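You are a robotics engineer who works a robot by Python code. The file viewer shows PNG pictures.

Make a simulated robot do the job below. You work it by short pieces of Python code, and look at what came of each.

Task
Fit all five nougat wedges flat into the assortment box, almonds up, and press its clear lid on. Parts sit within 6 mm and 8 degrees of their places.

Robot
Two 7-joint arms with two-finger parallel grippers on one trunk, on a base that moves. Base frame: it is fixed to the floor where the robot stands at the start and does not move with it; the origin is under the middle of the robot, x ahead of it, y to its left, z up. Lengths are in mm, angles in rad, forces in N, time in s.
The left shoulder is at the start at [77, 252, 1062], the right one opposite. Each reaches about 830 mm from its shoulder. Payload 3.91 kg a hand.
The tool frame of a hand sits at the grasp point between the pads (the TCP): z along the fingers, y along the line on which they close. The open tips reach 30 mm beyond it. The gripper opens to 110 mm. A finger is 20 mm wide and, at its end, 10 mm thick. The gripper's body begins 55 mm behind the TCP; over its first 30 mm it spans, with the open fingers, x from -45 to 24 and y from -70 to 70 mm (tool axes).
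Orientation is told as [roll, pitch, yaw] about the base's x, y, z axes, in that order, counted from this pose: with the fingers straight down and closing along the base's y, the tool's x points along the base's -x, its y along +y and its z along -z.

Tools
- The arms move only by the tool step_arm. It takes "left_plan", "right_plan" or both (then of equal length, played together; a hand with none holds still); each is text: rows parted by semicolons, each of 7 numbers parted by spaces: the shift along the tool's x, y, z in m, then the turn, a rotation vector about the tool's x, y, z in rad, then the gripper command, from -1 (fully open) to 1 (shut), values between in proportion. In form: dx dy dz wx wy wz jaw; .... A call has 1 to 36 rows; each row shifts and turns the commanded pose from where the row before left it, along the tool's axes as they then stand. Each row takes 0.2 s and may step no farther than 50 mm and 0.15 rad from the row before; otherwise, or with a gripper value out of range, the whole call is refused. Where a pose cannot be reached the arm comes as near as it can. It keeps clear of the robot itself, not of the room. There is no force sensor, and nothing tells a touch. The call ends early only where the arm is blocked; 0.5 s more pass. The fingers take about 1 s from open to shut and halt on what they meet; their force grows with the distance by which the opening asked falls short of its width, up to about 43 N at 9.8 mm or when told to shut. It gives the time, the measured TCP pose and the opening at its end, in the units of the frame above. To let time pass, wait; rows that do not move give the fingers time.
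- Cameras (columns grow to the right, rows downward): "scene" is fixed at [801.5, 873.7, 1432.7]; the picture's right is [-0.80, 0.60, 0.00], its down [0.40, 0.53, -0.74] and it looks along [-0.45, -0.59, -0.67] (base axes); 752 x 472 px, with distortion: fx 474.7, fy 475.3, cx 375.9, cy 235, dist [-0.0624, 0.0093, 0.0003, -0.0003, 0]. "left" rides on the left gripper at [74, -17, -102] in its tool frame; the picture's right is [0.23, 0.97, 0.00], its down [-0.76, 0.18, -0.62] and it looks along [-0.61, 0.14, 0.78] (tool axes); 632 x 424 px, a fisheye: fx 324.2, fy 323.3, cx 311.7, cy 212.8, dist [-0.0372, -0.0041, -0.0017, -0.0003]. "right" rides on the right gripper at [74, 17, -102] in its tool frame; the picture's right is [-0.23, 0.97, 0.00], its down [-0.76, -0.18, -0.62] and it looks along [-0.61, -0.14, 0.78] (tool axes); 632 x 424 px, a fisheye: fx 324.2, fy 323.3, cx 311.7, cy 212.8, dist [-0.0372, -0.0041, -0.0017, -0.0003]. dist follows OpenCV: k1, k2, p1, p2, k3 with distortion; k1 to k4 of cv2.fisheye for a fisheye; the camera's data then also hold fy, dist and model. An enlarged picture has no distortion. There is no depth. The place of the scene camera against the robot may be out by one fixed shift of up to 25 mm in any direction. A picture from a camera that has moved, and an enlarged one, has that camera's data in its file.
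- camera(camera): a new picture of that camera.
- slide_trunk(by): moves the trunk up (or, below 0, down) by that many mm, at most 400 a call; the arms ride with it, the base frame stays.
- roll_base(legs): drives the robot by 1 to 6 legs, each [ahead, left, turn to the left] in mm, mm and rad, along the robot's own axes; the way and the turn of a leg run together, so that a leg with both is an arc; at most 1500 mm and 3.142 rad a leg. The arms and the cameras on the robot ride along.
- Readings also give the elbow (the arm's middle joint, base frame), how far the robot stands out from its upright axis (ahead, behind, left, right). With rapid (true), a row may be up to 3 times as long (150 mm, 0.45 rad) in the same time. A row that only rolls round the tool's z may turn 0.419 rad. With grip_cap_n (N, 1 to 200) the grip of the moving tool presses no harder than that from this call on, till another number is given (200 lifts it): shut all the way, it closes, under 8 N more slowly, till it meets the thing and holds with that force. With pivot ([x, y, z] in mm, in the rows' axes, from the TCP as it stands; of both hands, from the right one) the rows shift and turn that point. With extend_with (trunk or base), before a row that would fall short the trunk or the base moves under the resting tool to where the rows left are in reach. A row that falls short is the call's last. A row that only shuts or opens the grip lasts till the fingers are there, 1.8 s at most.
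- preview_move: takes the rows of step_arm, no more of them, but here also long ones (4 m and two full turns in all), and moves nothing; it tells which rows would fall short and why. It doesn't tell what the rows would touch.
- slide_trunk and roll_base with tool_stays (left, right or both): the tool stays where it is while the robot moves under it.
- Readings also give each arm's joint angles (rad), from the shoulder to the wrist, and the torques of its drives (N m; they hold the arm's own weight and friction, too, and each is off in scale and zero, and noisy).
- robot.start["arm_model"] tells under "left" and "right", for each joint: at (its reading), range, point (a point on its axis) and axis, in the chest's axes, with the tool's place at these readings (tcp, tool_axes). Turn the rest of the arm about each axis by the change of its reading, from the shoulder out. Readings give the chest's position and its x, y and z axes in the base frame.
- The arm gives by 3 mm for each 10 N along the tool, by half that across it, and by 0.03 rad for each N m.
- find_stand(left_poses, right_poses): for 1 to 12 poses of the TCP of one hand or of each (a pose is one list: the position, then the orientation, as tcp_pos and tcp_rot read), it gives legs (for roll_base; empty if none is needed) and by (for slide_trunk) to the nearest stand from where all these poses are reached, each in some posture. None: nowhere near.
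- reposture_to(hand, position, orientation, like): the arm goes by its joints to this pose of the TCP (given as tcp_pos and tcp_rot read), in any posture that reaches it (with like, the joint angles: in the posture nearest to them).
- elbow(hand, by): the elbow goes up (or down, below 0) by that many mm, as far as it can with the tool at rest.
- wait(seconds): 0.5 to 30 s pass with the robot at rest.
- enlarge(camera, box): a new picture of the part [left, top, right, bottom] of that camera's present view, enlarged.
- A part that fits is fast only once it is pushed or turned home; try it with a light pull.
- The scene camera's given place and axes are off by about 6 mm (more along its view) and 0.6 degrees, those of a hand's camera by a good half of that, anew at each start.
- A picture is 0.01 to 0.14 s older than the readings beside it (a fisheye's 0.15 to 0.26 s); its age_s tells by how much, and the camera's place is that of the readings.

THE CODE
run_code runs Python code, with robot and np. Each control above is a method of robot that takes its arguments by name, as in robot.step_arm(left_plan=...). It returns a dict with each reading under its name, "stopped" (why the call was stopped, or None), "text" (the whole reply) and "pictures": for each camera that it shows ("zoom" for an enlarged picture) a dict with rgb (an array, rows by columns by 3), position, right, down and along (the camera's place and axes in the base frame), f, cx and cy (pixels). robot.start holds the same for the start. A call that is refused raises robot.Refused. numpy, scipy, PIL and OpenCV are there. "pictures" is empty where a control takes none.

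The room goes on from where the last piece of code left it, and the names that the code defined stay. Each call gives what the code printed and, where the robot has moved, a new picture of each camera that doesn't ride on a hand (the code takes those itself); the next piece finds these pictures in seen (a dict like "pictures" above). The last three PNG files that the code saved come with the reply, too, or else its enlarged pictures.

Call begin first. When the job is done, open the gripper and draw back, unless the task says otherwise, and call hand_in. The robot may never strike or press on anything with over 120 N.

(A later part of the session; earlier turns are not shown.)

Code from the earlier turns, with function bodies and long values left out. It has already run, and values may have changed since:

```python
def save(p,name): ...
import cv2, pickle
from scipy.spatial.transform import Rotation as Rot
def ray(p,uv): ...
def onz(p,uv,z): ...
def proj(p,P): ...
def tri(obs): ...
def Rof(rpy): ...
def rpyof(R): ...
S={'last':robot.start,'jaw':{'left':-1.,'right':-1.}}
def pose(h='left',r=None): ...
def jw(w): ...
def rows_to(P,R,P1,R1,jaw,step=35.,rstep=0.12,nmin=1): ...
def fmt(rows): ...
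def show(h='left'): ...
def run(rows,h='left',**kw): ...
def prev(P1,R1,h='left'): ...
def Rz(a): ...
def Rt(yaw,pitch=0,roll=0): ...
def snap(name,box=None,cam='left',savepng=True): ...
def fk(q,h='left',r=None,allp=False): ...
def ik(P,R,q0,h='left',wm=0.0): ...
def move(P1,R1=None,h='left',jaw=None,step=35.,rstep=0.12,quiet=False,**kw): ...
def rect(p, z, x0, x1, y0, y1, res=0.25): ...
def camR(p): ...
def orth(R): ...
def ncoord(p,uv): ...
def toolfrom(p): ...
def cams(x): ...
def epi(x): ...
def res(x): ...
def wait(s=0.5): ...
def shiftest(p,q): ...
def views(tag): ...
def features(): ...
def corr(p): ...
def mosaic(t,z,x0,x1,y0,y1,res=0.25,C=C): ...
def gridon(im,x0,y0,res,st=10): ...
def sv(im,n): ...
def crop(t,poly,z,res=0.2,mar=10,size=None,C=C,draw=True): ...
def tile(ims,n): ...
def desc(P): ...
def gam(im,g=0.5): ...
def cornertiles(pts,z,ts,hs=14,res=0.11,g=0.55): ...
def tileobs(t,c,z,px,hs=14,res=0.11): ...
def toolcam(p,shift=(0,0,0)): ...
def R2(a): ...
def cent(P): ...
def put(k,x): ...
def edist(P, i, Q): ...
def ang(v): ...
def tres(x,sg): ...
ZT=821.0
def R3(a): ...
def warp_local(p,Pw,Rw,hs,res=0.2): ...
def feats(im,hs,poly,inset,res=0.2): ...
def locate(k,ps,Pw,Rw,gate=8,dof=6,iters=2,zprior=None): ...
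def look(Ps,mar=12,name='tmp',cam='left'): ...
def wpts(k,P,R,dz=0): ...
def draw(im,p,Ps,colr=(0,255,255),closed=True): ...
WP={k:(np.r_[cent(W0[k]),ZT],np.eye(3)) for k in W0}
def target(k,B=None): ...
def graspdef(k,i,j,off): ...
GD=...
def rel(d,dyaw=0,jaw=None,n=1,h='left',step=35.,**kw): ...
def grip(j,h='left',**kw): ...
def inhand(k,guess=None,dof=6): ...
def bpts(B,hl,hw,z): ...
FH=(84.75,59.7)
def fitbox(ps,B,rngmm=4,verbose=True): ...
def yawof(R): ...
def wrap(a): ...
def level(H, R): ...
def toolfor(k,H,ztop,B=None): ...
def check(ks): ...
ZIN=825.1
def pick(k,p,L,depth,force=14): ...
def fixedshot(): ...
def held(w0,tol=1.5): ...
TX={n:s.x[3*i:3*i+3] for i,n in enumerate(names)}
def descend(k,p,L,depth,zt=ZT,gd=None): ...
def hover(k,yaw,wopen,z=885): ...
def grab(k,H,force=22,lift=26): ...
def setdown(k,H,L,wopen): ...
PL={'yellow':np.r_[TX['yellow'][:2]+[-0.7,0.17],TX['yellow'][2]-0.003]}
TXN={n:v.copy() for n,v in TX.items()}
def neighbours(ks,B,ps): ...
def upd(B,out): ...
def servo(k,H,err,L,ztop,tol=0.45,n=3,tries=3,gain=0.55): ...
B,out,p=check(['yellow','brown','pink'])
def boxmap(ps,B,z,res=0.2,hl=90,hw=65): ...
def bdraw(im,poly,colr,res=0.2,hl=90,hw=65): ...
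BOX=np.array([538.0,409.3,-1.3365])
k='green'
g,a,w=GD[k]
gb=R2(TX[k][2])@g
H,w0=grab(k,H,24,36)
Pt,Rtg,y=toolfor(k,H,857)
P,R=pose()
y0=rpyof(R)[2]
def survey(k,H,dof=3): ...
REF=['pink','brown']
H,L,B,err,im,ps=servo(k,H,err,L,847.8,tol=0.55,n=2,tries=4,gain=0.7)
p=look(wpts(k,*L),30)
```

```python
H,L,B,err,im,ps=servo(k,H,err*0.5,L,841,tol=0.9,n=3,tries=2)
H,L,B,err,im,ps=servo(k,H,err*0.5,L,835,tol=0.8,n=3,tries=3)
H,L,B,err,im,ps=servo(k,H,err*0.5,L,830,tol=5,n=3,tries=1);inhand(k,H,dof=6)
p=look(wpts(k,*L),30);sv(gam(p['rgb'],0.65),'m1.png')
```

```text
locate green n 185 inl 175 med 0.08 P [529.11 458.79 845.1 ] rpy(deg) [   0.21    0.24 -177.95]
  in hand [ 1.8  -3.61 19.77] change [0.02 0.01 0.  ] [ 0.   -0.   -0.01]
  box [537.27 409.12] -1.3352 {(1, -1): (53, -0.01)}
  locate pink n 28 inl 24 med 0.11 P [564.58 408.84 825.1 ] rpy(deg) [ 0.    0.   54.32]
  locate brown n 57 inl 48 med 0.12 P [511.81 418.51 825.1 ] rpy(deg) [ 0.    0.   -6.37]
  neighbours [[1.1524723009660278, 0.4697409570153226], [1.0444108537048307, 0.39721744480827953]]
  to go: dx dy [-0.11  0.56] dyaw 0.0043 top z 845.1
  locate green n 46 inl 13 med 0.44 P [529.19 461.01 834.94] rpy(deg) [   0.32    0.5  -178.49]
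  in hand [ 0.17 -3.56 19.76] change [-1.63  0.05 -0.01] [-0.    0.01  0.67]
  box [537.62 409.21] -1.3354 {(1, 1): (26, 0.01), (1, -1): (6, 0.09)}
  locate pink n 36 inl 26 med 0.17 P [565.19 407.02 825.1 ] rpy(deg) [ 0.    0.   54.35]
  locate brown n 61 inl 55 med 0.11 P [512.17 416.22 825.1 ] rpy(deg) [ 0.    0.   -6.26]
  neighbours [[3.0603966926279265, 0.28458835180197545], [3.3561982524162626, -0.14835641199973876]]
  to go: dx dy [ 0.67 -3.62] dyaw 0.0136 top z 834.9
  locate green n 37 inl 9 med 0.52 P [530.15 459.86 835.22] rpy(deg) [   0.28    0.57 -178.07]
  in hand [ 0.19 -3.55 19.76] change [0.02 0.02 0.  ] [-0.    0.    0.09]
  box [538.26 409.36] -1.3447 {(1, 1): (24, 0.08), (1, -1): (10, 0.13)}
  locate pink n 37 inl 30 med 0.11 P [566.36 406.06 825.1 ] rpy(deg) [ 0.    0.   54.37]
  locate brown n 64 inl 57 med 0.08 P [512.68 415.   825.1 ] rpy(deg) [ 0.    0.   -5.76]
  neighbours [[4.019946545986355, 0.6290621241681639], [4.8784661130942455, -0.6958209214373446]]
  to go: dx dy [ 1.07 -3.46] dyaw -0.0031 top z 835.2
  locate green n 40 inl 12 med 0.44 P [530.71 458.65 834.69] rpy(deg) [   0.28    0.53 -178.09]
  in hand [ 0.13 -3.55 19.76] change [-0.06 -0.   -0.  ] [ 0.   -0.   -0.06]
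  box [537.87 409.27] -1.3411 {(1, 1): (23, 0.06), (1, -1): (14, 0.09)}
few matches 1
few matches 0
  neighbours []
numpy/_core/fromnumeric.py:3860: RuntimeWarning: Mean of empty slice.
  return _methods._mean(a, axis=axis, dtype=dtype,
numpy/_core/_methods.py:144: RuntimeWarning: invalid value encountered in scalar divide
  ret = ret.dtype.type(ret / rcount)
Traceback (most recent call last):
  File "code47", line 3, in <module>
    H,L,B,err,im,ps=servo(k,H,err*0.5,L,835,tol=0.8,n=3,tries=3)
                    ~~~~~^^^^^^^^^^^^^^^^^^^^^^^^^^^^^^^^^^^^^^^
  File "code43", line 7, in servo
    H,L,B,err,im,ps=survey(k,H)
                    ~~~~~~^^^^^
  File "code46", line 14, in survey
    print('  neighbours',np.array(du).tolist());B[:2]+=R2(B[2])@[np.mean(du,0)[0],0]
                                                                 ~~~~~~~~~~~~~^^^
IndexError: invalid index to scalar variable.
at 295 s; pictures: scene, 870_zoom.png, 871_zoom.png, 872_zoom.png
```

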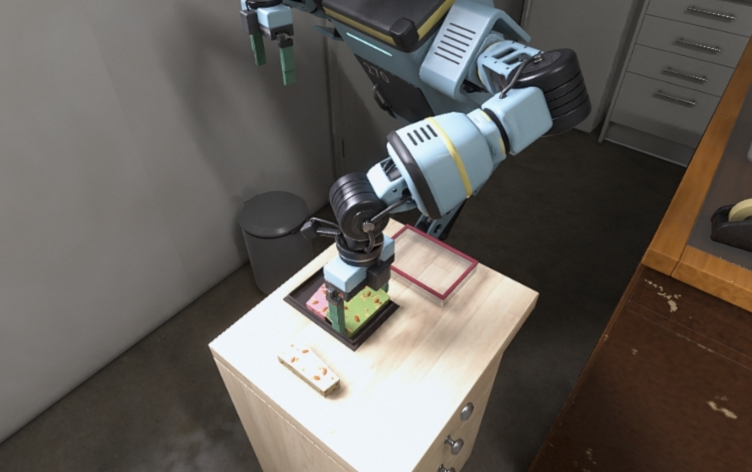

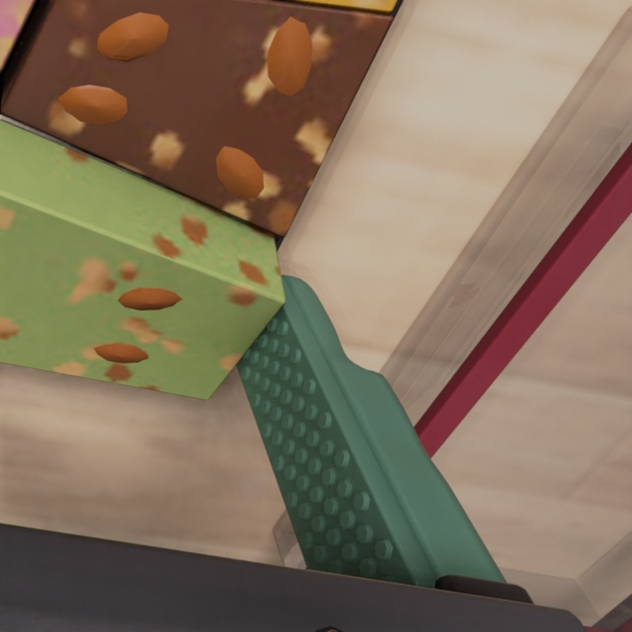

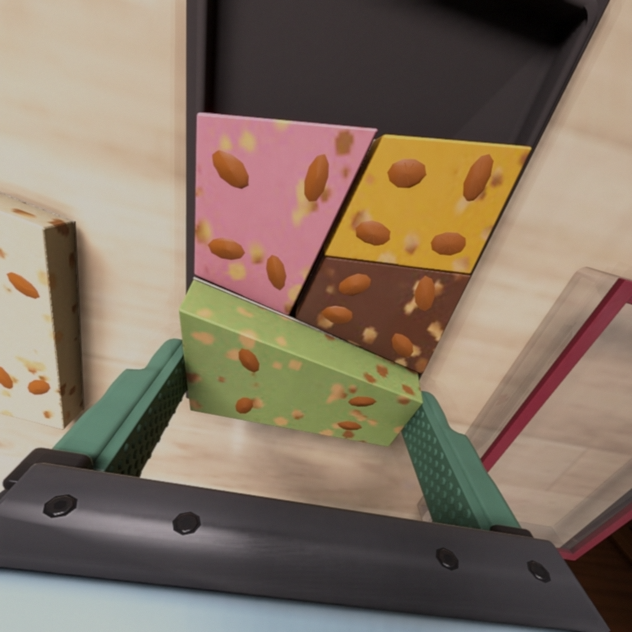

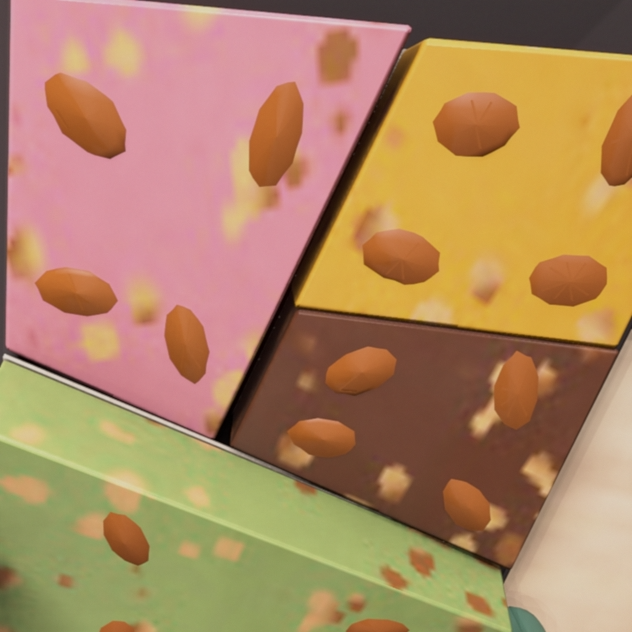

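```python
show();print(S['last']['left_joint torques'])
z=robot.enlarge(camera='scene',box=[275,250,415,360])['pictures']['zoom'];save(z,'m1.png')
P,R=pose()
for tl in (0.2,0.3,0.4):
    Q=Rot.from_rotvec([0,tl,0]).as_matrix()
    for sgn in (Q,Q.T):
        try: Hh,p,L=inhand(k,(H[0],sgn@H[1]),dof=6)
        except Exception as e: print(tl,'no fit')
```

```text
t 294.6 left [526.9, 458.7, 854.2] [-0.009, 0.007, 1.802] w 98.2 q [-0.403, 2.122, 0.616, 1.571, 1.904, -1.162, 2.138] stopped None
[11.96, 6.86, 6.11, -1.28, 0.25, 0.21, 0.01]
  locate green n 151 inl 147 med 0.07 P [530.73 458.83 836.28] rpy(deg) [  15.83    3.44 -177.42]
  in hand [-0.03 -3.63 18.17] change [-1.83 -0.01 -1.6 ] [0.01 4.35 0.43]
  locate green n 159 inl 154 med 0.07 P [530.73 458.8  836.31] rpy(deg) [  15.78    3.46 -177.43]
  in hand [ 0.   -3.62 18.14] change [-1.8  -0.   -1.63] [-0.06 27.22  0.44]
  locate green n 143 inl 139 med 0.06 P [530.72 458.79 836.35] rpy(deg) [  15.82    3.49 -177.45]
  in hand [ 0.01 -3.61 18.09] change [-1.79  0.   -1.68] [ 0.07 -1.38  0.46]
  locate green n 145 inl 138 med 0.07 P [530.72 458.83 836.26] rpy(deg) [  15.8     3.45 -177.44]
  in hand [-0.02 -3.61 18.19] change [-1.83  0.   -1.58] [-0.1  32.98  0.44]
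  locate green n 156 inl 152 med 0.06 P [530.72 458.82 836.28] rpy(deg) [  15.73    3.45 -177.42]
  in hand [-0.01 -3.62 18.17] change [-1.82 -0.01 -1.6 ] [ 0.07 -7.2   0.43]
  locate green n 148 inl 144 med 0.06 P [530.72 458.8  836.29] rpy(deg) [  15.76    3.49 -177.46]
  in hand [-0.   -3.61 18.16] change [-1.8   0.   -1.61] [-0.08 38.68  0.48]
at 295 s; pictures: m1.png
```

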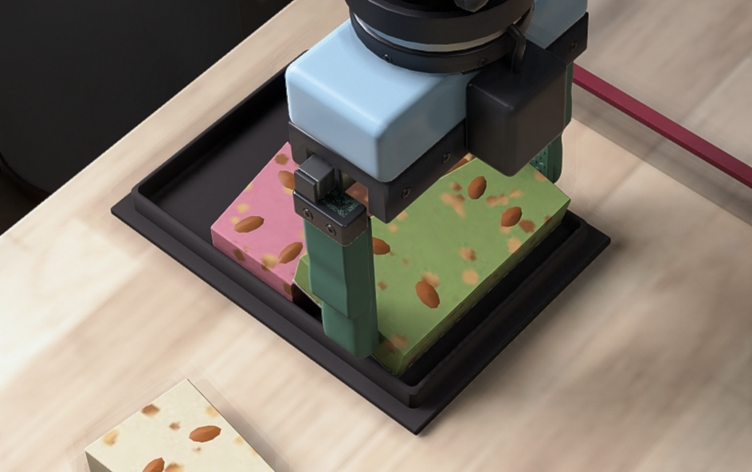

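```python
H=Hh;w0=S['last']['left_grip_width']
rel([0,0.5,14],n=5);held(w0);rel([0,0,18],n=4);held(w0);wait(0.6);show()
H,p,L=inhand(k,H,dof=6)
Rw=Rz(yawof(L[1]));Rtg=Rw@H[1].T;Pt=np.array([480,580,866])-Rtg@H[0];print(Pt,rpyof(Rtg));prev(Pt,Rtg)
move(Pt,Rtg,step=12);held(w0);wait(0.6)
H,p,L=inhand(k,H,dof=6)
pw=corr(snap('tmp',[110,0,520,300],savepng=False));sv(gam(pw['rgb'],0.7),'m1.png')
```

```text
t 297.7 left [526.9, 456.6, 881.9] [-0.002, 0.001, 1.803] w 98.2 q [-0.344, 2.115, 0.635, 1.576, 1.913, -1.243, 2.138] stopped None
  locate green n 137 inl 130 med 0.06 P [529.51 457.64 864.24] rpy(deg) [  15.62    3.04 -177.47]
  in hand [ 0.02 -3.63 18.1 ] change [ 0.02 -0.02 -0.06] [-0.01  0.08  0.01]
[477.61 574.36 883.42] [-0.   -0.28  1.81]
every row is in reach
t 300.5 left [477.2, 574.7, 883.6] [0.0, -0.277, 1.81] w 98.2 q [-0.176, 1.984, 0.447, 1.574, 1.634, -1.375, 2.063] stopped None
  locate green n 125 inl 120 med 0.07 P [479.02 581.14 866.73] rpy(deg) [   0.12   -0.01 -177.43]
  in hand [-0.02 -3.62 18.16] change [-0.04  0.01  0.06] [0.04 0.   0.01]
at 301 s; pictures: scene, m1.png
```

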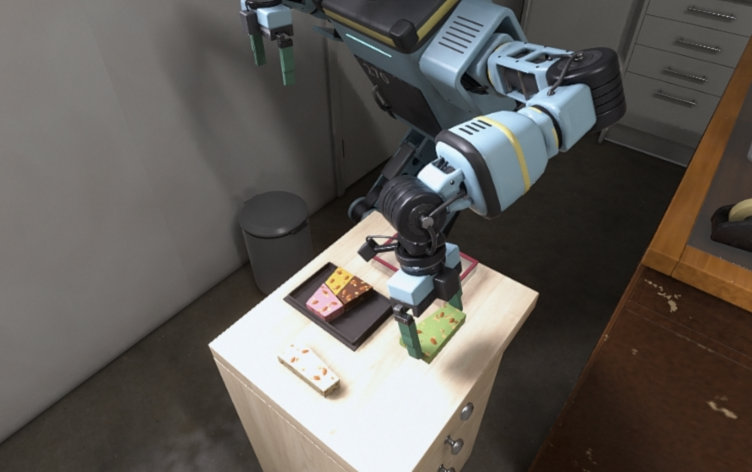

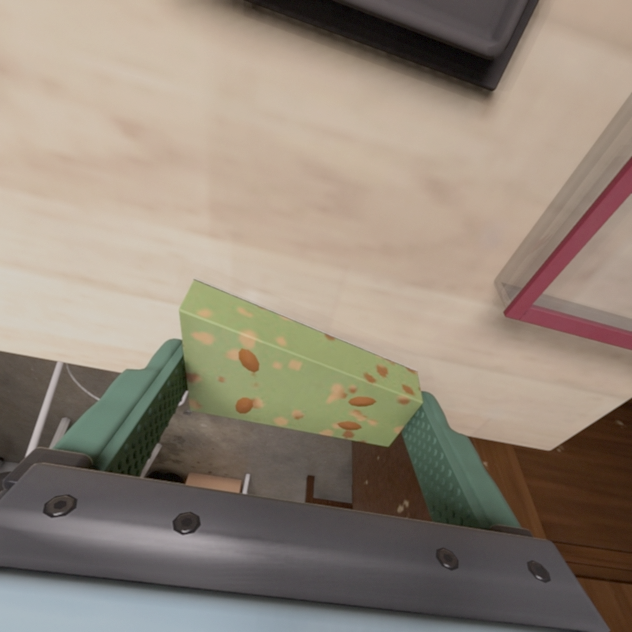

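```python
rel([5,0,-40],n=6);held(w0);wait(0.6);H,p,L=inhand(k,H,dof=6)
rel([0,0,ZT-L[0][2]-0.2],n=3);wait(0.6);show()
grip(-1);wait(0.5);H2,p,L=inhand(k,H,dof=6);WP[k]=(np.r_[L[0][:2],ZT],Rz(yawof(L[1])))
rel([0,0,20],n=3);rel([0,0,55],n=3)
move([520,480,925],Rt(1.0,0.1),quiet=True);move([555,410,930],Rt(0.24,0.25));wait(0.8)
def check(ks,gate=10,dof=6):
    ps=[corr(snap('tmp',b,savepng=False)) for b in [[130,0,330,200],[290,0,490,200],[130,90,330,290],[290,90,490,290]]]
    B=fitbox(ps,BOX,rngmm=6);out={}
    for k in ks:
        c,a=target(k,B);P=np.r_[c,ZIN];p=look(wpts(k,P,Rz(a)),14)
        L=locate(k,[p]+ps,P,Rz(a),dof=dof,gate=gate)
        if L is not None: out[k]=L
    p=look(bpts(B,*FH,812),15)
    return B,out,p
B,out,p=check(['yellow','brown','pink']);upd(B,out)
im=gam(boxmap([p],B,ZIN),0.6).copy()
for n in PL: bdraw(im,put(n,PL[n]),(0,255,255))
for n in ['green','white']: bdraw(im,put(n,TX[n]),(255,0,0))
sv(im,'m1.png')
```

```text
locate green n 150 inl 141 med 0.08 P [484.91 580.11 826.43] rpy(deg) [   0.13   -0.02 -177.36]
  in hand [-0.02 -3.62 18.15] change [ 0.    0.01 -0.01] [-0.02 -0.02 -0.03]
t 304.7 left [481.3, 574.2, 838.6] [-0.001, -0.274, 1.811] w 98.2 q [-0.305, 2.012, 0.447, 1.546, 1.63, -1.255, 2.089] stopped None
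  locate green n 160 inl 152 med 0.07 P [483.91 579.58 821.65] rpy(deg) [   0.08    0.   -177.43]
  in hand [ 0.03 -3.59 18.15] change [ 0.05  0.03 -0.  ] [ 0.06 -0.01  0.04]
t 311.7 left [554.8, 410.0, 930.6] [-0.005, 0.249, 0.239] w 109.9 q [-0.49, 2.34, 0.81, 1.258, 2.154, -1.571, 0.494] stopped None
  box [537.98 409.82] -1.3351 {(0, 1): (63, 0.12), (0, -1): (72, 0.11), (1, 1): (75, 0.16), (1, -1): (67, 0.29)}
  locate yellow n 108 inl 101 med 0.07 P [519.77 379.82 824.57] rpy(deg) [ -1.44  -0.98 -19.89]
  locate brown n 254 inl 219 med 0.09 P [512.37 413.95 824.65] rpy(deg) [ 0.18 -0.18 -5.72]
  locate pink n 132 inl 118 med 0.09 P [566.71 405.12 824.46] rpy(deg) [-0.27 -0.63 54.85]
yellow [4.57 0.46] 0.29
brown [ 5.15 -0.93] 0.75
pink [5.08 1.37] 0.49
at 312 s; pictures: scene, m1.png
```

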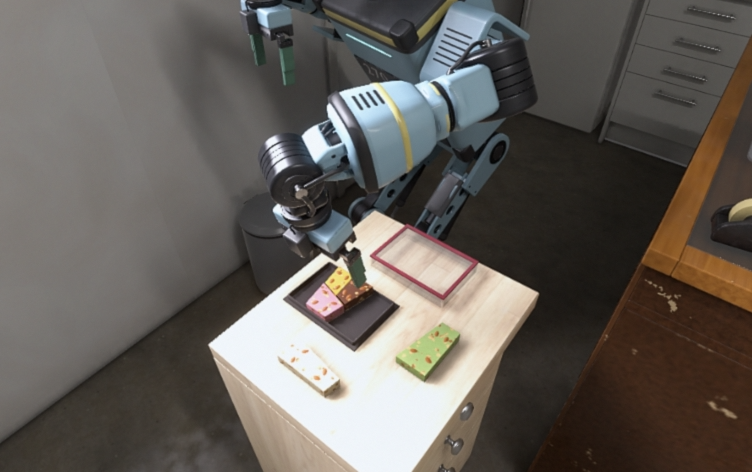

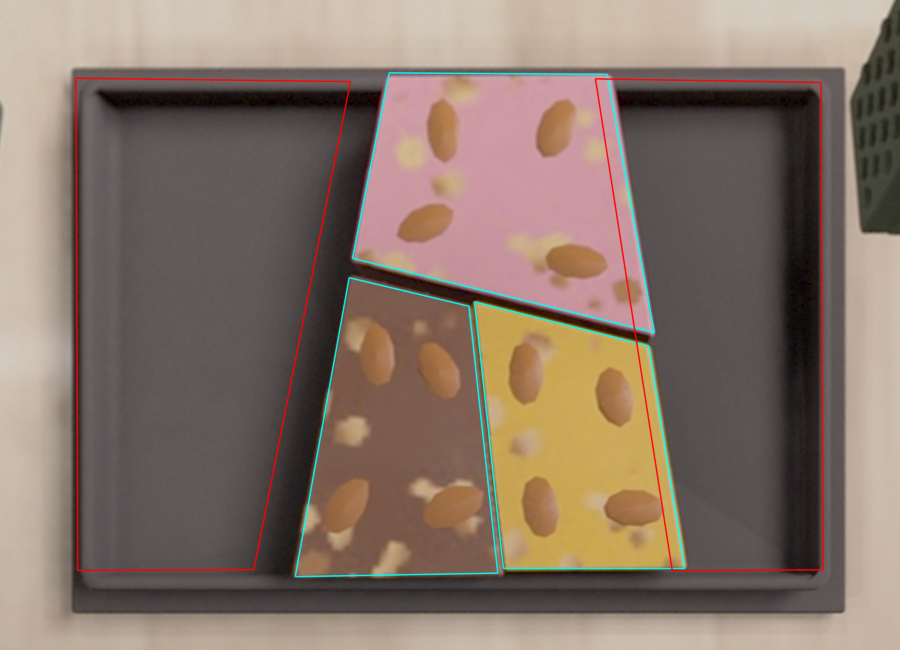

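```python
BOX=np.array([538.0,409.5,-1.3355])
TX['green']=TXN['green']+[1.8,0.0,0]
def servo(k,H,err,L,ztop,tol=0.45,n=3,tries=3,gain=0.6):
    for i in range(tries):
        err=err*gain
        P,R=pose();arm=L[0][:2]-P[:2];d=err[:2]-(R2(err[2])@arm-arm);H0=H
        rel([d[0],d[1],(ztop-L[0][2]) if i==0 else 0],err[2],n=n if i==0 else 2);wait(0.7);held(w0)
        H,L,B,err,im,ps=survey(k,H)
        if L[0][2]-ztop>2.2 or np.linalg.norm(H[0]-H0[0])>0.4: raise RuntimeError('caught on something: z %.1f'%L[0][2])
        if np.linalg.norm(err[:2])<tol and abs(err[2])<0.008: break
    return H,L,B,err,im,ps
k='green';p,L,im=hover(k,wrap(GD[k][1]+yawof(WP[k][1])+np.pi),110)
H,p,L=descend(k,p,L,10.5)
H,w0=grab(k,H,24,36)
Pt,Rtg,y=toolfor(k,H,857);print(Pt,y)
move(Pt,Rtg,step=12,rstep=0.08);held(w0)
rel([0,0,-7],n=2);wait(0.8)
H,L,B,err,im,ps=survey(k,H)
H,L,B,err,im,ps=servo(k,H,err,L,841,tol=0.9,n=3,tries=2)
H,L,B,err,im,ps=servo(k,H,err,L,835.5,tol=0.65,n=3,tries=4)
p=look(wpts(k,*L),30);sv(gam(p['rgb'],0.65),'m1.png')
```

```text
t 317.4 left [479.5, 581.2, 884.0] [-0.001, -0.003, 1.813] w 109.9 q [-0.202, 1.895, 0.515, 1.443, 1.843, -1.337, 1.848] stopped None
  locate green n 193 inl 178 med 0.09 P [484.03 580.4  821.  ] rpy(deg) [   0.     0.  -177.4]
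[483.91 579.58 821.  ]
  locate green n 197 inl 184 med 0.08 P [484.62 581.04 821.44] rpy(deg) [   0.05    0.06 -177.49]
  in hand [ 2.68 -3.16 34.76] change [-1.01  0.18 -0.92] [ 0.   -0.    0.15]
last step [ -0.26  -0.68 -15.4 ]
t 320.4 left [480.7, 582.8, 838.9] [0.001, -0.004, 1.802] w 109.9 q [-0.311, 1.909, 0.503, 1.431, 1.854, -1.22, 1.833] stopped None
  locate green n 202 inl 195 med 0.09 P [484.14 580.95 820.31] rpy(deg) [   0.11    0.08 -177.55]
  in hand [ 2.28 -3.55 19.26] change [-0.4  -0.13  1.82] [ 0.  -0.   0.1]
t 321.7 left [480.8, 582.8, 839.0] [-0.001, -0.004, 1.802] w 98.5 q [-0.311, 1.909, 0.503, 1.433, 1.854, -1.22, 1.833] stopped None
  locate green n 188 inl 180 med 0.07 P [484.3  581.02 820.24] rpy(deg) [   0.1     0.15 -177.59]
  in hand [ 2.22 -3.62 19.43] change [-0.05 -0.07  0.17] [0.   0.   0.04]
  locate green n 181 inl 173 med 0.08 P [483.61 580.54 823.33] rpy(deg) [  -0.     -0.02 -177.48]
  in hand [ 2.16 -3.62 19.56] change [-0.07  0.    0.13] [-0.19 -0.18 -0.1 ]
t 325.7 left [481.2, 582.0, 875.7] [-0.001, -0.004, 1.802] w 98.5 q [-0.206, 1.899, 0.508, 1.44, 1.847, -1.325, 1.836] stopped None
  locate green n 191 inl 182 med 0.08 P [484.8  580.77 856.85] rpy(deg) [   0.09    0.19 -177.61]
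  in hand [ 2.24 -3.61 19.41] change [ 0.02  0.02 -0.03] [0. 0. 0.]
[525.88 460.   876.41] 1.8004668641354504
t 328.3 left [524.9, 458.8, 877.3] [0.009, 0.003, 1.803] w 98.5 q [-0.321, 2.136, 0.576, 1.573, 1.948, -1.211, 2.121] stopped None
  locate green n 185 inl 171 med 0.07 P [528.92 458.58 851.61] rpy(deg) [   0.29   -0.41 -177.47]
  in hand [ 2.24 -3.62 19.41] change [-0.   -0.02 -0.  ] [ 0.    0.   -0.07]
  box [537.58 409.4 ] -1.3475 {(1, 1): (24, 0.17), (1, -1): (17, 0.15)}
  locate pink n 25 inl 22 med 0.09 P [566.43 404.11 825.1 ] rpy(deg) [ 0.    0.   54.71]
  locate brown n 62 inl 56 med 0.06 P [512.15 413.01 825.1 ] rpy(deg) [ 0.    0.   -5.79]
  neighbours [[0.2779107175792571, 0.11298009837155981], [0.8565898925494491, -0.06477676040964342]]
  to go: dx dy [ 1.28 -0.5 ] dyaw -0.0165 top z 851.6
  locate green n 185 inl 173 med 0.08 P [530.59 458.48 840.17] rpy(deg) [   0.18   -0.38 -178.01]
  in hand [ 2.24 -3.64 19.4 ] change [-0.   -0.01 -0.  ] [ 0.  0. -0.]
  box [537.96 409.49] -1.3393 {(1, 1): (24, 0.08), (1, -1): (21, 0.1)}
  locate pink n 26 inl 21 med 0.14 P [566.8  404.18 825.1 ] rpy(deg) [ 0.    0.   54.73]
  locate brown n 57 inl 49 med 0.10 P [512.75 413.06 825.1 ] rpy(deg) [ 0.    0.   -5.85]
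  neighbours [[0.518670252639063, 0.010736178857128608], [0.7422046639129938, 0.22527421631955025]]
  to go: dx dy [-0.4  -0.44] dyaw 0.0013 top z 840.2
  locate green n 195 inl 186 med 0.08 P [530.22 457.84 835.45] rpy(deg) [   0.19   -0.35 -177.99]
  in hand [ 2.26 -3.63 19.41] change [0.02 0.01 0.  ] [ 0.  0. -0.]
  box [538.26 409.56] -1.3380 {(1, 1): (40, 0.02), (1, -1): (16, 0.04)}
  locate pink n 32 inl 28 med 0.13 P [567.06 404.32 825.1 ] rpy(deg) [ 0.    0.   54.76]
  locate brown n 60 inl 54 med 0.10 P [513.06 413.15 825.1 ] rpy(deg) [ 0.    0.   -5.86]
  neighbours [[0.47448672875009645, -0.026123705130179312], [0.6977394327108702, 0.2488954312485884]]
  to go: dx dy [0.21 0.31] dyaw 0.0021 top z 835.4
at 333 s; pictures: scene, m1.png
```

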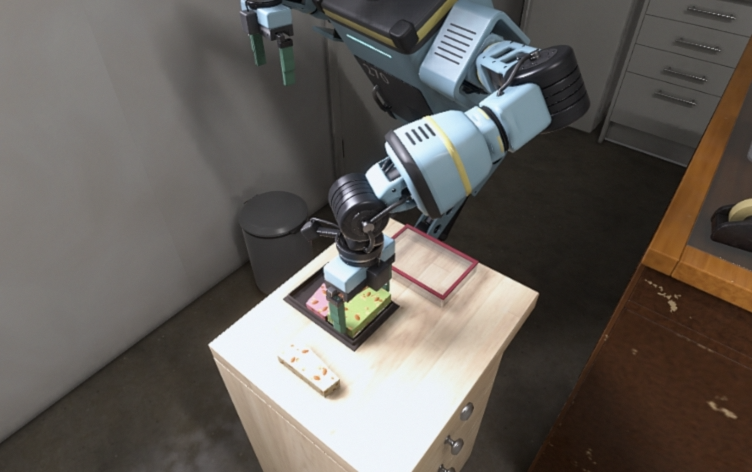

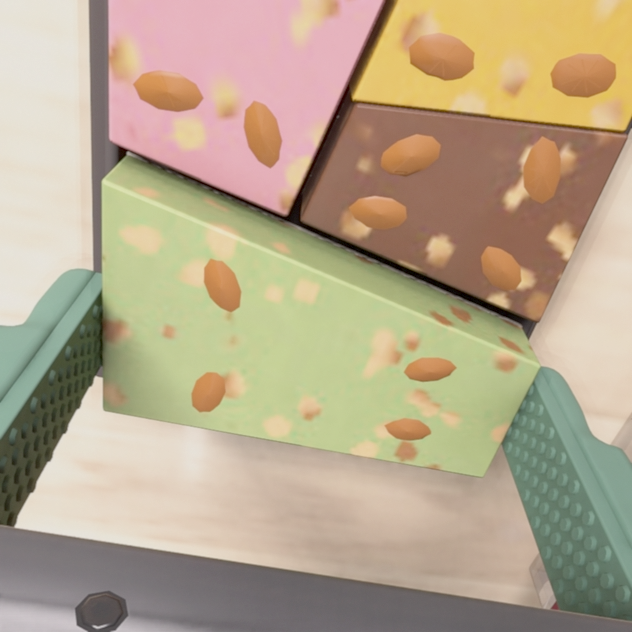

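```python
H,L,B,err,im,ps=servo(k,H,err*0.5,L,830,tol=5,n=4,tries=1)
H,L,B,err,im,ps=servo(k,H,err*0,L,826.8,tol=5,n=2,tries=1)
TX['green']=TXN['green']+[-0.7,0.0,0]
H,L,B,err,im,ps=survey(k,H);err[2]=0
H,L,B,err,im,ps=servo(k,H,err,L,826.5,tol=0.8,n=3,tries=1,gain=0.9)
p=look(wpts(k,*L),30);sv(gam(p['rgb'],0.65),'m1.png')
z=robot.enlarge(camera='scene',box=[275,250,415,360])['pictures']['zoom'];save(z,'m2.png')
```

```text
locate green n 196 inl 184 med 0.09 P [529.87 457.29 830.11] rpy(deg) [   0.19   -0.37 -177.99]
  in hand [ 2.26 -3.62 19.41] change [0.01 0.01 0.  ] [-0. -0.  0.]
  box [538.27 409.56] -1.3379 {(1, 1): (37, 0.01), (1, -1): (5, 0.4)}
  locate pink n 26 inl 24 med 0.09 P [567.15 403.41 825.1 ] rpy(deg) [ 0.    0.   54.74]
  locate brown n 65 inl 52 med 0.08 P [513.02 412.31 825.1 ] rpy(deg) [ 0.    0.   -5.82]
  neighbours [[1.382461265188829, -0.16417288148386658], [1.4996894202144029, 0.0011206093667443997]]
  to go: dx dy [0.75 0.03] dyaw 0.0023 top z 830.1
  locate green n 198 inl 189 med 0.08 P [529.91 458.18 826.74] rpy(deg) [   0.21   -0.38 -177.94]
  in hand [ 2.24 -3.62 19.41] change [-0.02 -0.   -0.  ] [ 0.    0.   -0.01]
  box [538.61 409.65] -1.3364 {(1, 1): (36, 0.0), (1, -1): (4, 0.84)}
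  locate pink n 20 inl 19 med 0.06 P [567.2  404.39 825.1 ] rpy(deg) [ 0.    0.   54.65]
  locate brown n 67 inl 54 med 0.08 P [512.88 413.3  825.1 ] rpy(deg) [ 0.    0.   -5.77]
  neighbours [[0.47832729343498104, -0.26250001411945423], [0.47505634432905197, -0.23920181509880967]]
  to go: dx dy [0.77 0.14] dyaw 0.0029 top z 826.7
  locate green n 210 inl 199 med 0.08 P [529.92 458.18 826.74] rpy(deg) [   0.21   -0.38 -177.95]
  in hand [ 2.25 -3.63 19.4 ] change [ 0.   -0.01 -0.  ] [-0.   -0.    0.01]
  box [538.62 409.65] -1.3364 {(1, 1): (36, -0.0), (1, -1): (3, 0.82)}
  locate pink n 22 inl 20 med 0.09 P [567.17 404.41 825.1 ] rpy(deg) [ 0.    0.   54.68]
  locate brown n 73 inl 60 med 0.09 P [512.89 413.32 825.1 ] rpy(deg) [ 0.    0.   -5.76]
  neighbours [[0.4582650980470758, -0.2882110773005952], [0.45199451500997334, -0.2315968106854117]]
  to go: dx dy [0.18 2.6 ] dyaw 0.0032 top z 826.7
  locate green n 181 inl 171 med 0.08 P [530.93 460.88 827.09] rpy(deg) [   0.19   -0.34 -177.99]
  in hand [ 2.26 -3.63 19.4 ] change [0.01 0.   0.  ] [ 0.  0. -0.]
  box [539.19 409.78] -1.3363 {(1, 1): (37, 0.0), (1, -1): (7, 0.8)}
  locate pink n 18 inl 15 med 0.06 P [567.68 404.91 825.1 ] rpy(deg) [ 0.    0.   54.63]
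  locate brown n 71 inl 58 med 0.08 P [513.38 413.83 825.1 ] rpy(deg) [ 0.    0.   -5.77]
  neighbours [[0.09145525506091402, -0.2695584738379321], [0.06897895336514538, -0.22267190310821444]]
  to go: dx dy [-0.36  0.4 ] dyaw 0.0039 top z 827.1
at 338 s; pictures: scene, m1.png, m2.png
```

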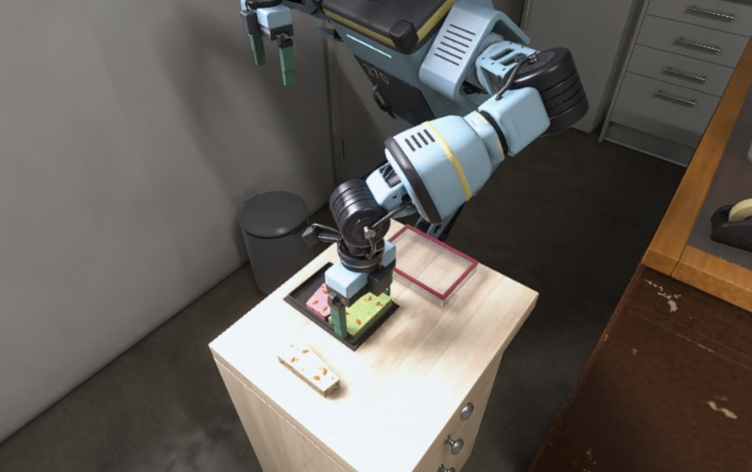

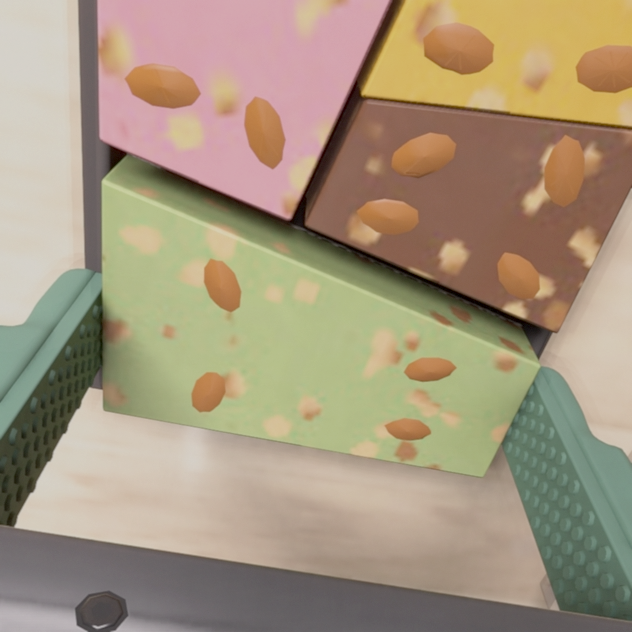

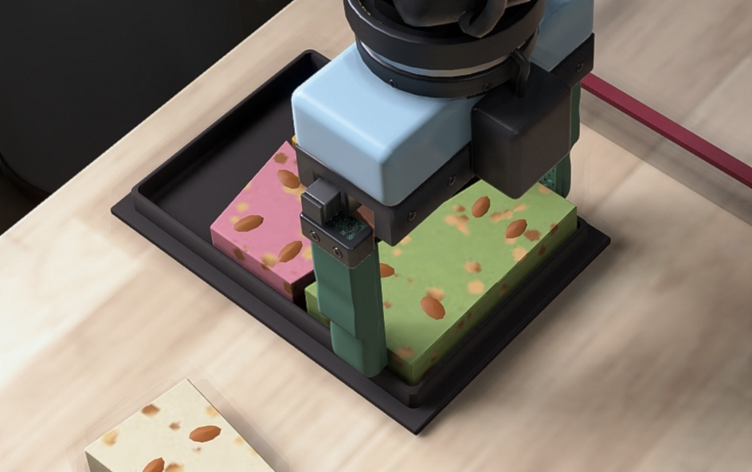

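```python
setdown(k,H,L,110)
move([540,440,925],Rt(1.0,0.1),quiet=True);move([555,410,930],Rt(0.24,0.25));wait(0.8)
def status(ks):
    B,out,p=check(ks);upd(B,out)
    im=gam(boxmap([p],B,ZIN),0.6).copy()
    for n in PL: bdraw(im,put(n,PL[n]),(0,255,255))
    if 'white' not in PL: bdraw(im,put('white',TX['white']),(255,0,0))
    sv(im,'m1.png');return B
B=status(['yellow','brown','pink','green'])
```

```text
t 339.2 left [525.6, 461.8, 844.5] [-0.001, 0.0, 1.794] w 98.5 q [-0.391, 2.142, 0.565, 1.566, 1.927, -1.133, 2.114] stopped None
  locate green n 207 inl 199 med 0.07 P [529.06 460.29 824.7 ] rpy(deg) [   0.02   -0.11 -177.72]
  in hand [ 1.98 -2.76 19.27] change [-0.27  0.87 -0.14] [-0.    0.   -0.29]
t 343.4 left [526.1, 461.2, 912.7] [-0.001, 0.0, 1.794] w 109.8 q [-0.281, 2.121, 0.621, 1.562, 1.944, -1.299, 2.107] stopped None
t 346.9 left [554.5, 409.3, 929.8] [-0.001, 0.248, 0.234] w 109.8 q [-0.52, 2.328, 0.852, 1.26, 2.121, -1.58, 0.503] stopped None
  box [538.82 408.1 ] -1.3292 {(0, 1): (61, 0.1), (0, -1): (52, 0.69), (1, 1): (81, 0.09), (1, -1): (68, 0.71)}
  locate yellow n 94 inl 87 med 0.09 P [520.66 378.24 825.37] rpy(deg) [ -0.31   0.77 -19.6 ]
  locate brown n 232 inl 205 med 0.10 P [513.18 412.33 825.52] rpy(deg) [ 0.8  -0.1  -5.53]
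  locate pink n 131 inl 118 med 0.09 P [567.51 403.67 825.26] rpy(deg) [-0.36 -0.35 54.96]
  locate green n 568 inl 530 med 0.08 P [530.38 459.69 825.4 ] rpy(deg) [   0.26    0.17 -177.73]
yellow [4.3  0.39] 0.23
brown [ 4.91 -0.87] 0.60
pink [4.97 1.33] 0.26
green [-0.64  0.57] -0.38
at 348 s; pictures: scene, m1.png
```

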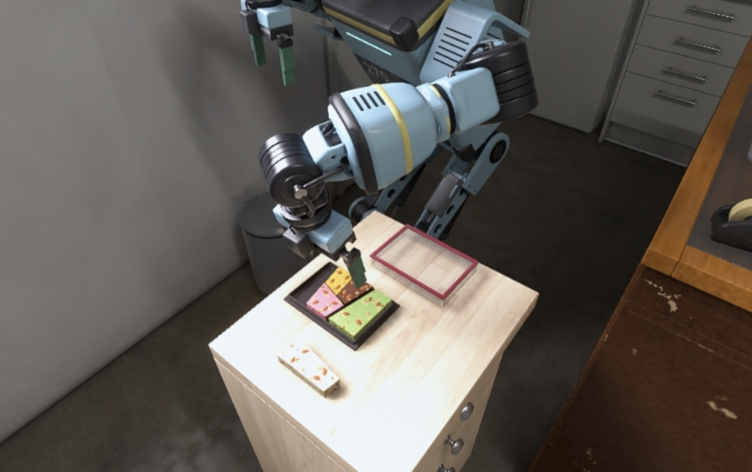

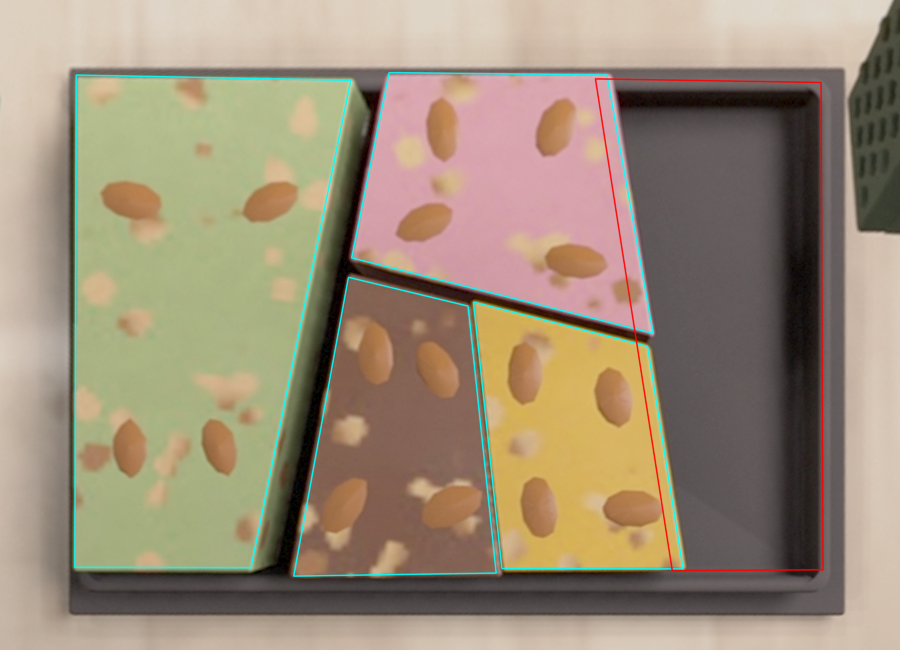

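```python
BOX=np.array([538.3,409.0,-1.333])
E=np.r_[put('pink',TXN['pink'])[[3,0]],put('yellow',TXN['yellow'])[[2,3]]];cf=np.polyfit(E[:,1],E[:,0],1);print(cf)
ed=np.array([cf[0],1]);ed/=np.linalg.norm(ed);nn=np.array([ed[1],-ed[0]])
yw=wrap(ang(ed)+BOX[2]-np.pi/2);print(yw)
def pushpos(du,B): return B[:2]+R2(B[2])@(np.array([cf[1]+du,0])+nn*10.3)
c=pushpos(9.5,BOX)
move(np.r_[c,905],Rt(yw),jaw=jw(44),quiet=True);move(np.r_[c,862],Rt(yw),step=12);wait(0.7)
def refB(refs):
    ps=[corr(snap('tmp',b,savepng=False)) for b in [[100,0,320,220],[300,0,520,220],[100,90,320,310],[300,90,520,310]]]
    B=fitbox(ps,BOX);pn=corr(snap('tmp',[200,0,440,200],savepng=False));o={}
    for n in refs:
        c=B[:2]+R2(B[2])@PL[n][:2];a=B[2]+PL[n][2]
        Ln=locate(n,[pn]+ps[:2],np.r_[c,ZIN],Rz(a),gate=9,dof=3)
        if Ln is not None: o[n]=R2(-B[2])@(Ln[0][:2]-B[:2])-TXN[n][:2]
    print(o);return B,o,pn
B,o,pn=refB(['pink','yellow','green'])
P,R=pn['tool'];print(P,pushpos(9.5,B))
rel(np.r_[pushpos(9.5,B)-P[:2],841.5-P[2]],n=5);wait(0.7);show()
B,o,pn=refB(['pink','yellow','green'])
sv(gam(corr(snap('tmp',[160,20,460,300],savepng=False))['rgb'],0.65),'m1.png')
```

```text
[-0.16 34.46]
-1.1737353362239882
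t 351.6 left [552.2, 357.6, 862.2] [0.003, -0.003, -1.171] w 43.9 q [-0.6, 2.239, 0.939, 1.616, 1.815, -1.262, -0.576] stopped None
  box [537.84 408.89] -1.3311 {(1, 1): (5, 0.84), (1, -1): (53, 0.01)}
  locate pink n 67 inl 59 med 0.10 P [567.04 405.64 825.1 ] rpy(deg) [ 0.    0.   54.91]
  locate yellow n 48 inl 44 med 0.09 P [520.15 380.23 825.1 ] rpy(deg) [  0.     0.   -19.63]
  locate green n 84 inl 84 med 0.06 P [529.98 461.77 825.1 ] rpy(deg) [   0.      0.   -177.75]
{'pink': array([3.9 , 2.12]), 'yellow': array([3.3 , 1.18]), 'green': array([-1.77,  1.34])}
[552.32 357.39 862.71] [552.27 356.69]
t 354.5 left [551.2, 356.5, 840.8] [0.003, -0.003, -1.171] w 43.9 q [-0.649, 2.238, 0.949, 1.614, 1.785, -1.23, -0.565] stopped None
  box [537.02 408.69] -1.3307 {(1, -1): (53, -0.0)}
  locate pink n 66 inl 56 med 0.13 P [565.78 405.61 825.1 ] rpy(deg) [ 0.    0.   54.88]
  locate yellow n 44 inl 34 med 0.10 P [519.12 380.37 825.1 ] rpy(deg) [  0.     0.   -19.61]
  locate green n 72 inl 72 med 0.08 P [528.77 461.5  825.1 ] rpy(deg) [   0.      0.   -177.71]
{'pink': array([3.64, 1.72]), 'yellow': array([2.9 , 1.04]), 'green': array([-1.79,  0.96])}
at 354 s; pictures: scene, m1.png
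```

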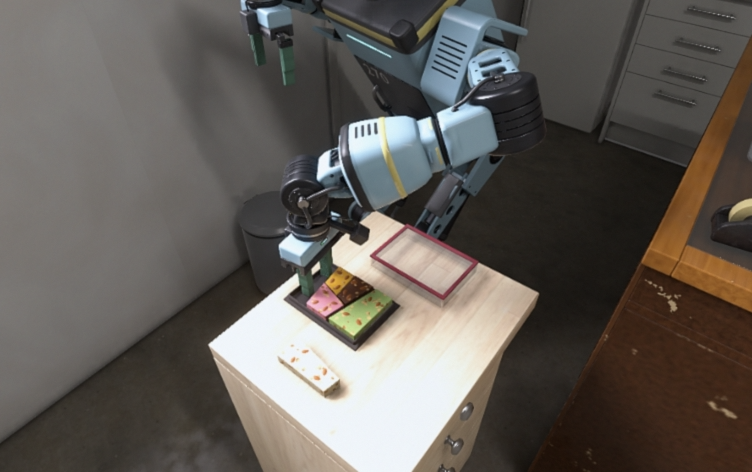

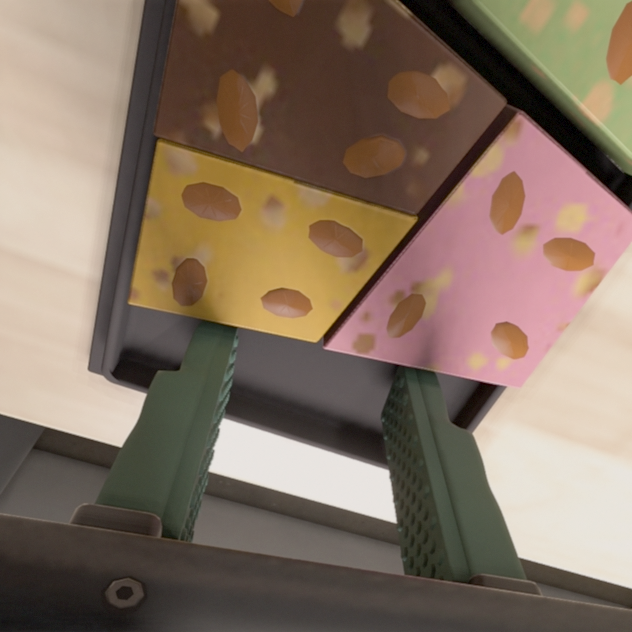

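```python
ud=R2(BOX[2])@[1.,0]
rel(np.r_[-ud*11.5,0],n=8);wait(0.7);show()
B,o,pn=refB(['pink','yellow','brown','green'])
sv(gam(corr(snap('tmp',[160,0,460,280],savepng=False))['rgb'],0.65),'m1.png')
```

```text
t 357.1 left [547.7, 366.9, 841.4] [0.003, -0.004, -1.171] w 43.9 q [-0.642, 2.213, 0.942, 1.616, 1.784, -1.234, -0.588] stopped None
  box [536.74 408.62] -1.3307 {(1, -1): (61, 0.0)}
  locate pink n 62 inl 57 med 0.08 P [564.02 411.37 825.1 ] rpy(deg) [ 0.    0.   54.14]
  locate yellow n 31 inl 27 med 0.10 P [517.51 385.1  825.1 ] rpy(deg) [  0.     0.   -20.44]
  locate brown n 62 inl 53 med 0.10 P [510.1  419.13 825.1 ] rpy(deg) [ 0.    0.   -6.27]
  locate green n 99 inl 99 med 0.07 P [528.69 461.37 825.1 ] rpy(deg) [   0.     0.  -177.6]
{'pink': array([-2.37,  1.68]), 'yellow': array([-2.07,  0.9 ]), 'brown': array([-1.38, -0.37]), 'green': array([-1.68,  1.14])}
at 357 s; pictures: scene, m1.png
```

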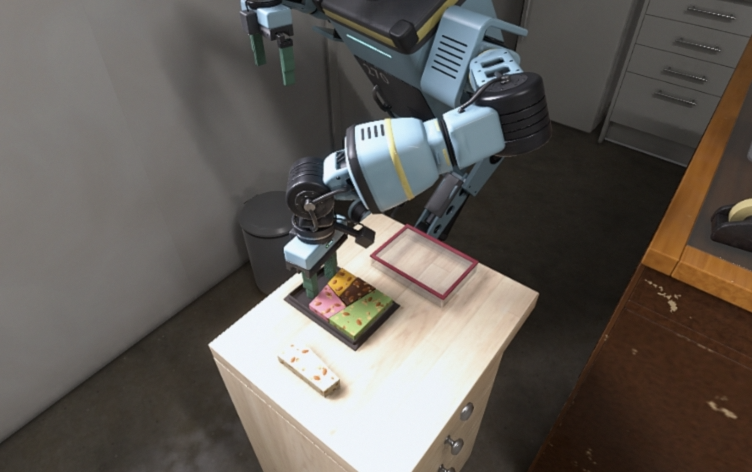

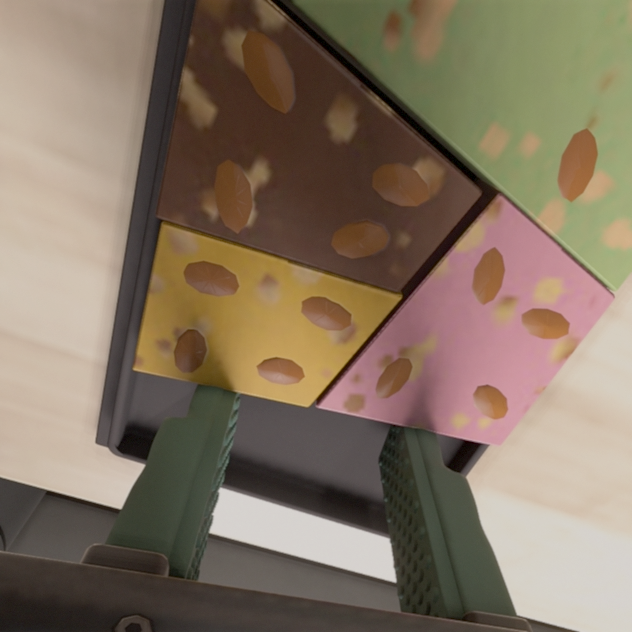

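```python
rel(np.r_[-ud*1.3,0],-0.012,n=3);wait(0.7);show()
B,o,pn=refB(['pink','yellow','brown','green'])
rel(np.r_[ud*5,0],n=2);rel([0,0,25],n=3);rel([0,0,45],n=2)
move([555,410,930],Rt(0.24,0.25));wait(0.8)
B=status(['yellow','brown','pink','green'])
```

```text
t 358.5 left [548.4, 367.3, 841.7] [0.004, -0.004, -1.178] w 43.9 q [-0.642, 2.211, 0.942, 1.616, 1.784, -1.234, -0.6] stopped None
  box [537.09 408.7 ] -1.3291 {(1, -1): (61, -0.0)}
  locate pink n 58 inl 50 med 0.10 P [564.53 411.84 825.1 ] rpy(deg) [ 0.   0.  54.6]
  locate yellow n 32 inl 30 med 0.09 P [517.8 385.9 825.1] rpy(deg) [  0.    0.  -20.4]
  locate brown n 52 inl 41 med 0.10 P [510.29 419.97 825.1 ] rpy(deg) [ 0.    0.   -6.25]
  locate green n 96 inl 96 med 0.07 P [529.19 461.75 825.1 ] rpy(deg) [   0.     0.  -177.3]
{'pink': array([-2.67,  1.91]), 'yellow': array([-2.82,  0.98]), 'brown': array([-2.2 , -0.32]), 'green': array([-1.93,  1.44])}
t 363.9 left [555.6, 409.4, 930.4] [-0.002, 0.25, 0.238] w 43.9 q [-0.522, 2.33, 0.855, 1.253, 2.124, -1.585, 0.501] stopped None
  box [537.09 408.43] -1.3298 {(0, 1): (63, -0.0), (0, -1): (3, 0.69), (1, 1): (48, 0.69), (1, -1): (67, 0.06)}
  locate yellow n 113 inl 105 med 0.09 P [517.73 385.32 825.47] rpy(deg) [ -1.07  -0.17 -20.46]
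  locate brown n 185 inl 156 med 0.08 P [510.23 419.33 825.4 ] rpy(deg) [ 0.05 -0.34 -6.33]
  locate pink n 140 inl 122 med 0.09 P [564.41 411.21 825.07] rpy(deg) [-0.26 -0.3  54.59]
  locate green n 449 inl 421 med 0.09 P [529.09 461.03 825.23] rpy(deg) [   0.38    0.17 -177.37]
yellow [-2.52  0.85] -0.59
brown [-1.84 -0.47] -0.16
pink [-2.37  1.72] -0.07
green [-1.52  1.2 ] 0.02
at 365 s; pictures: scene, m1.png
```

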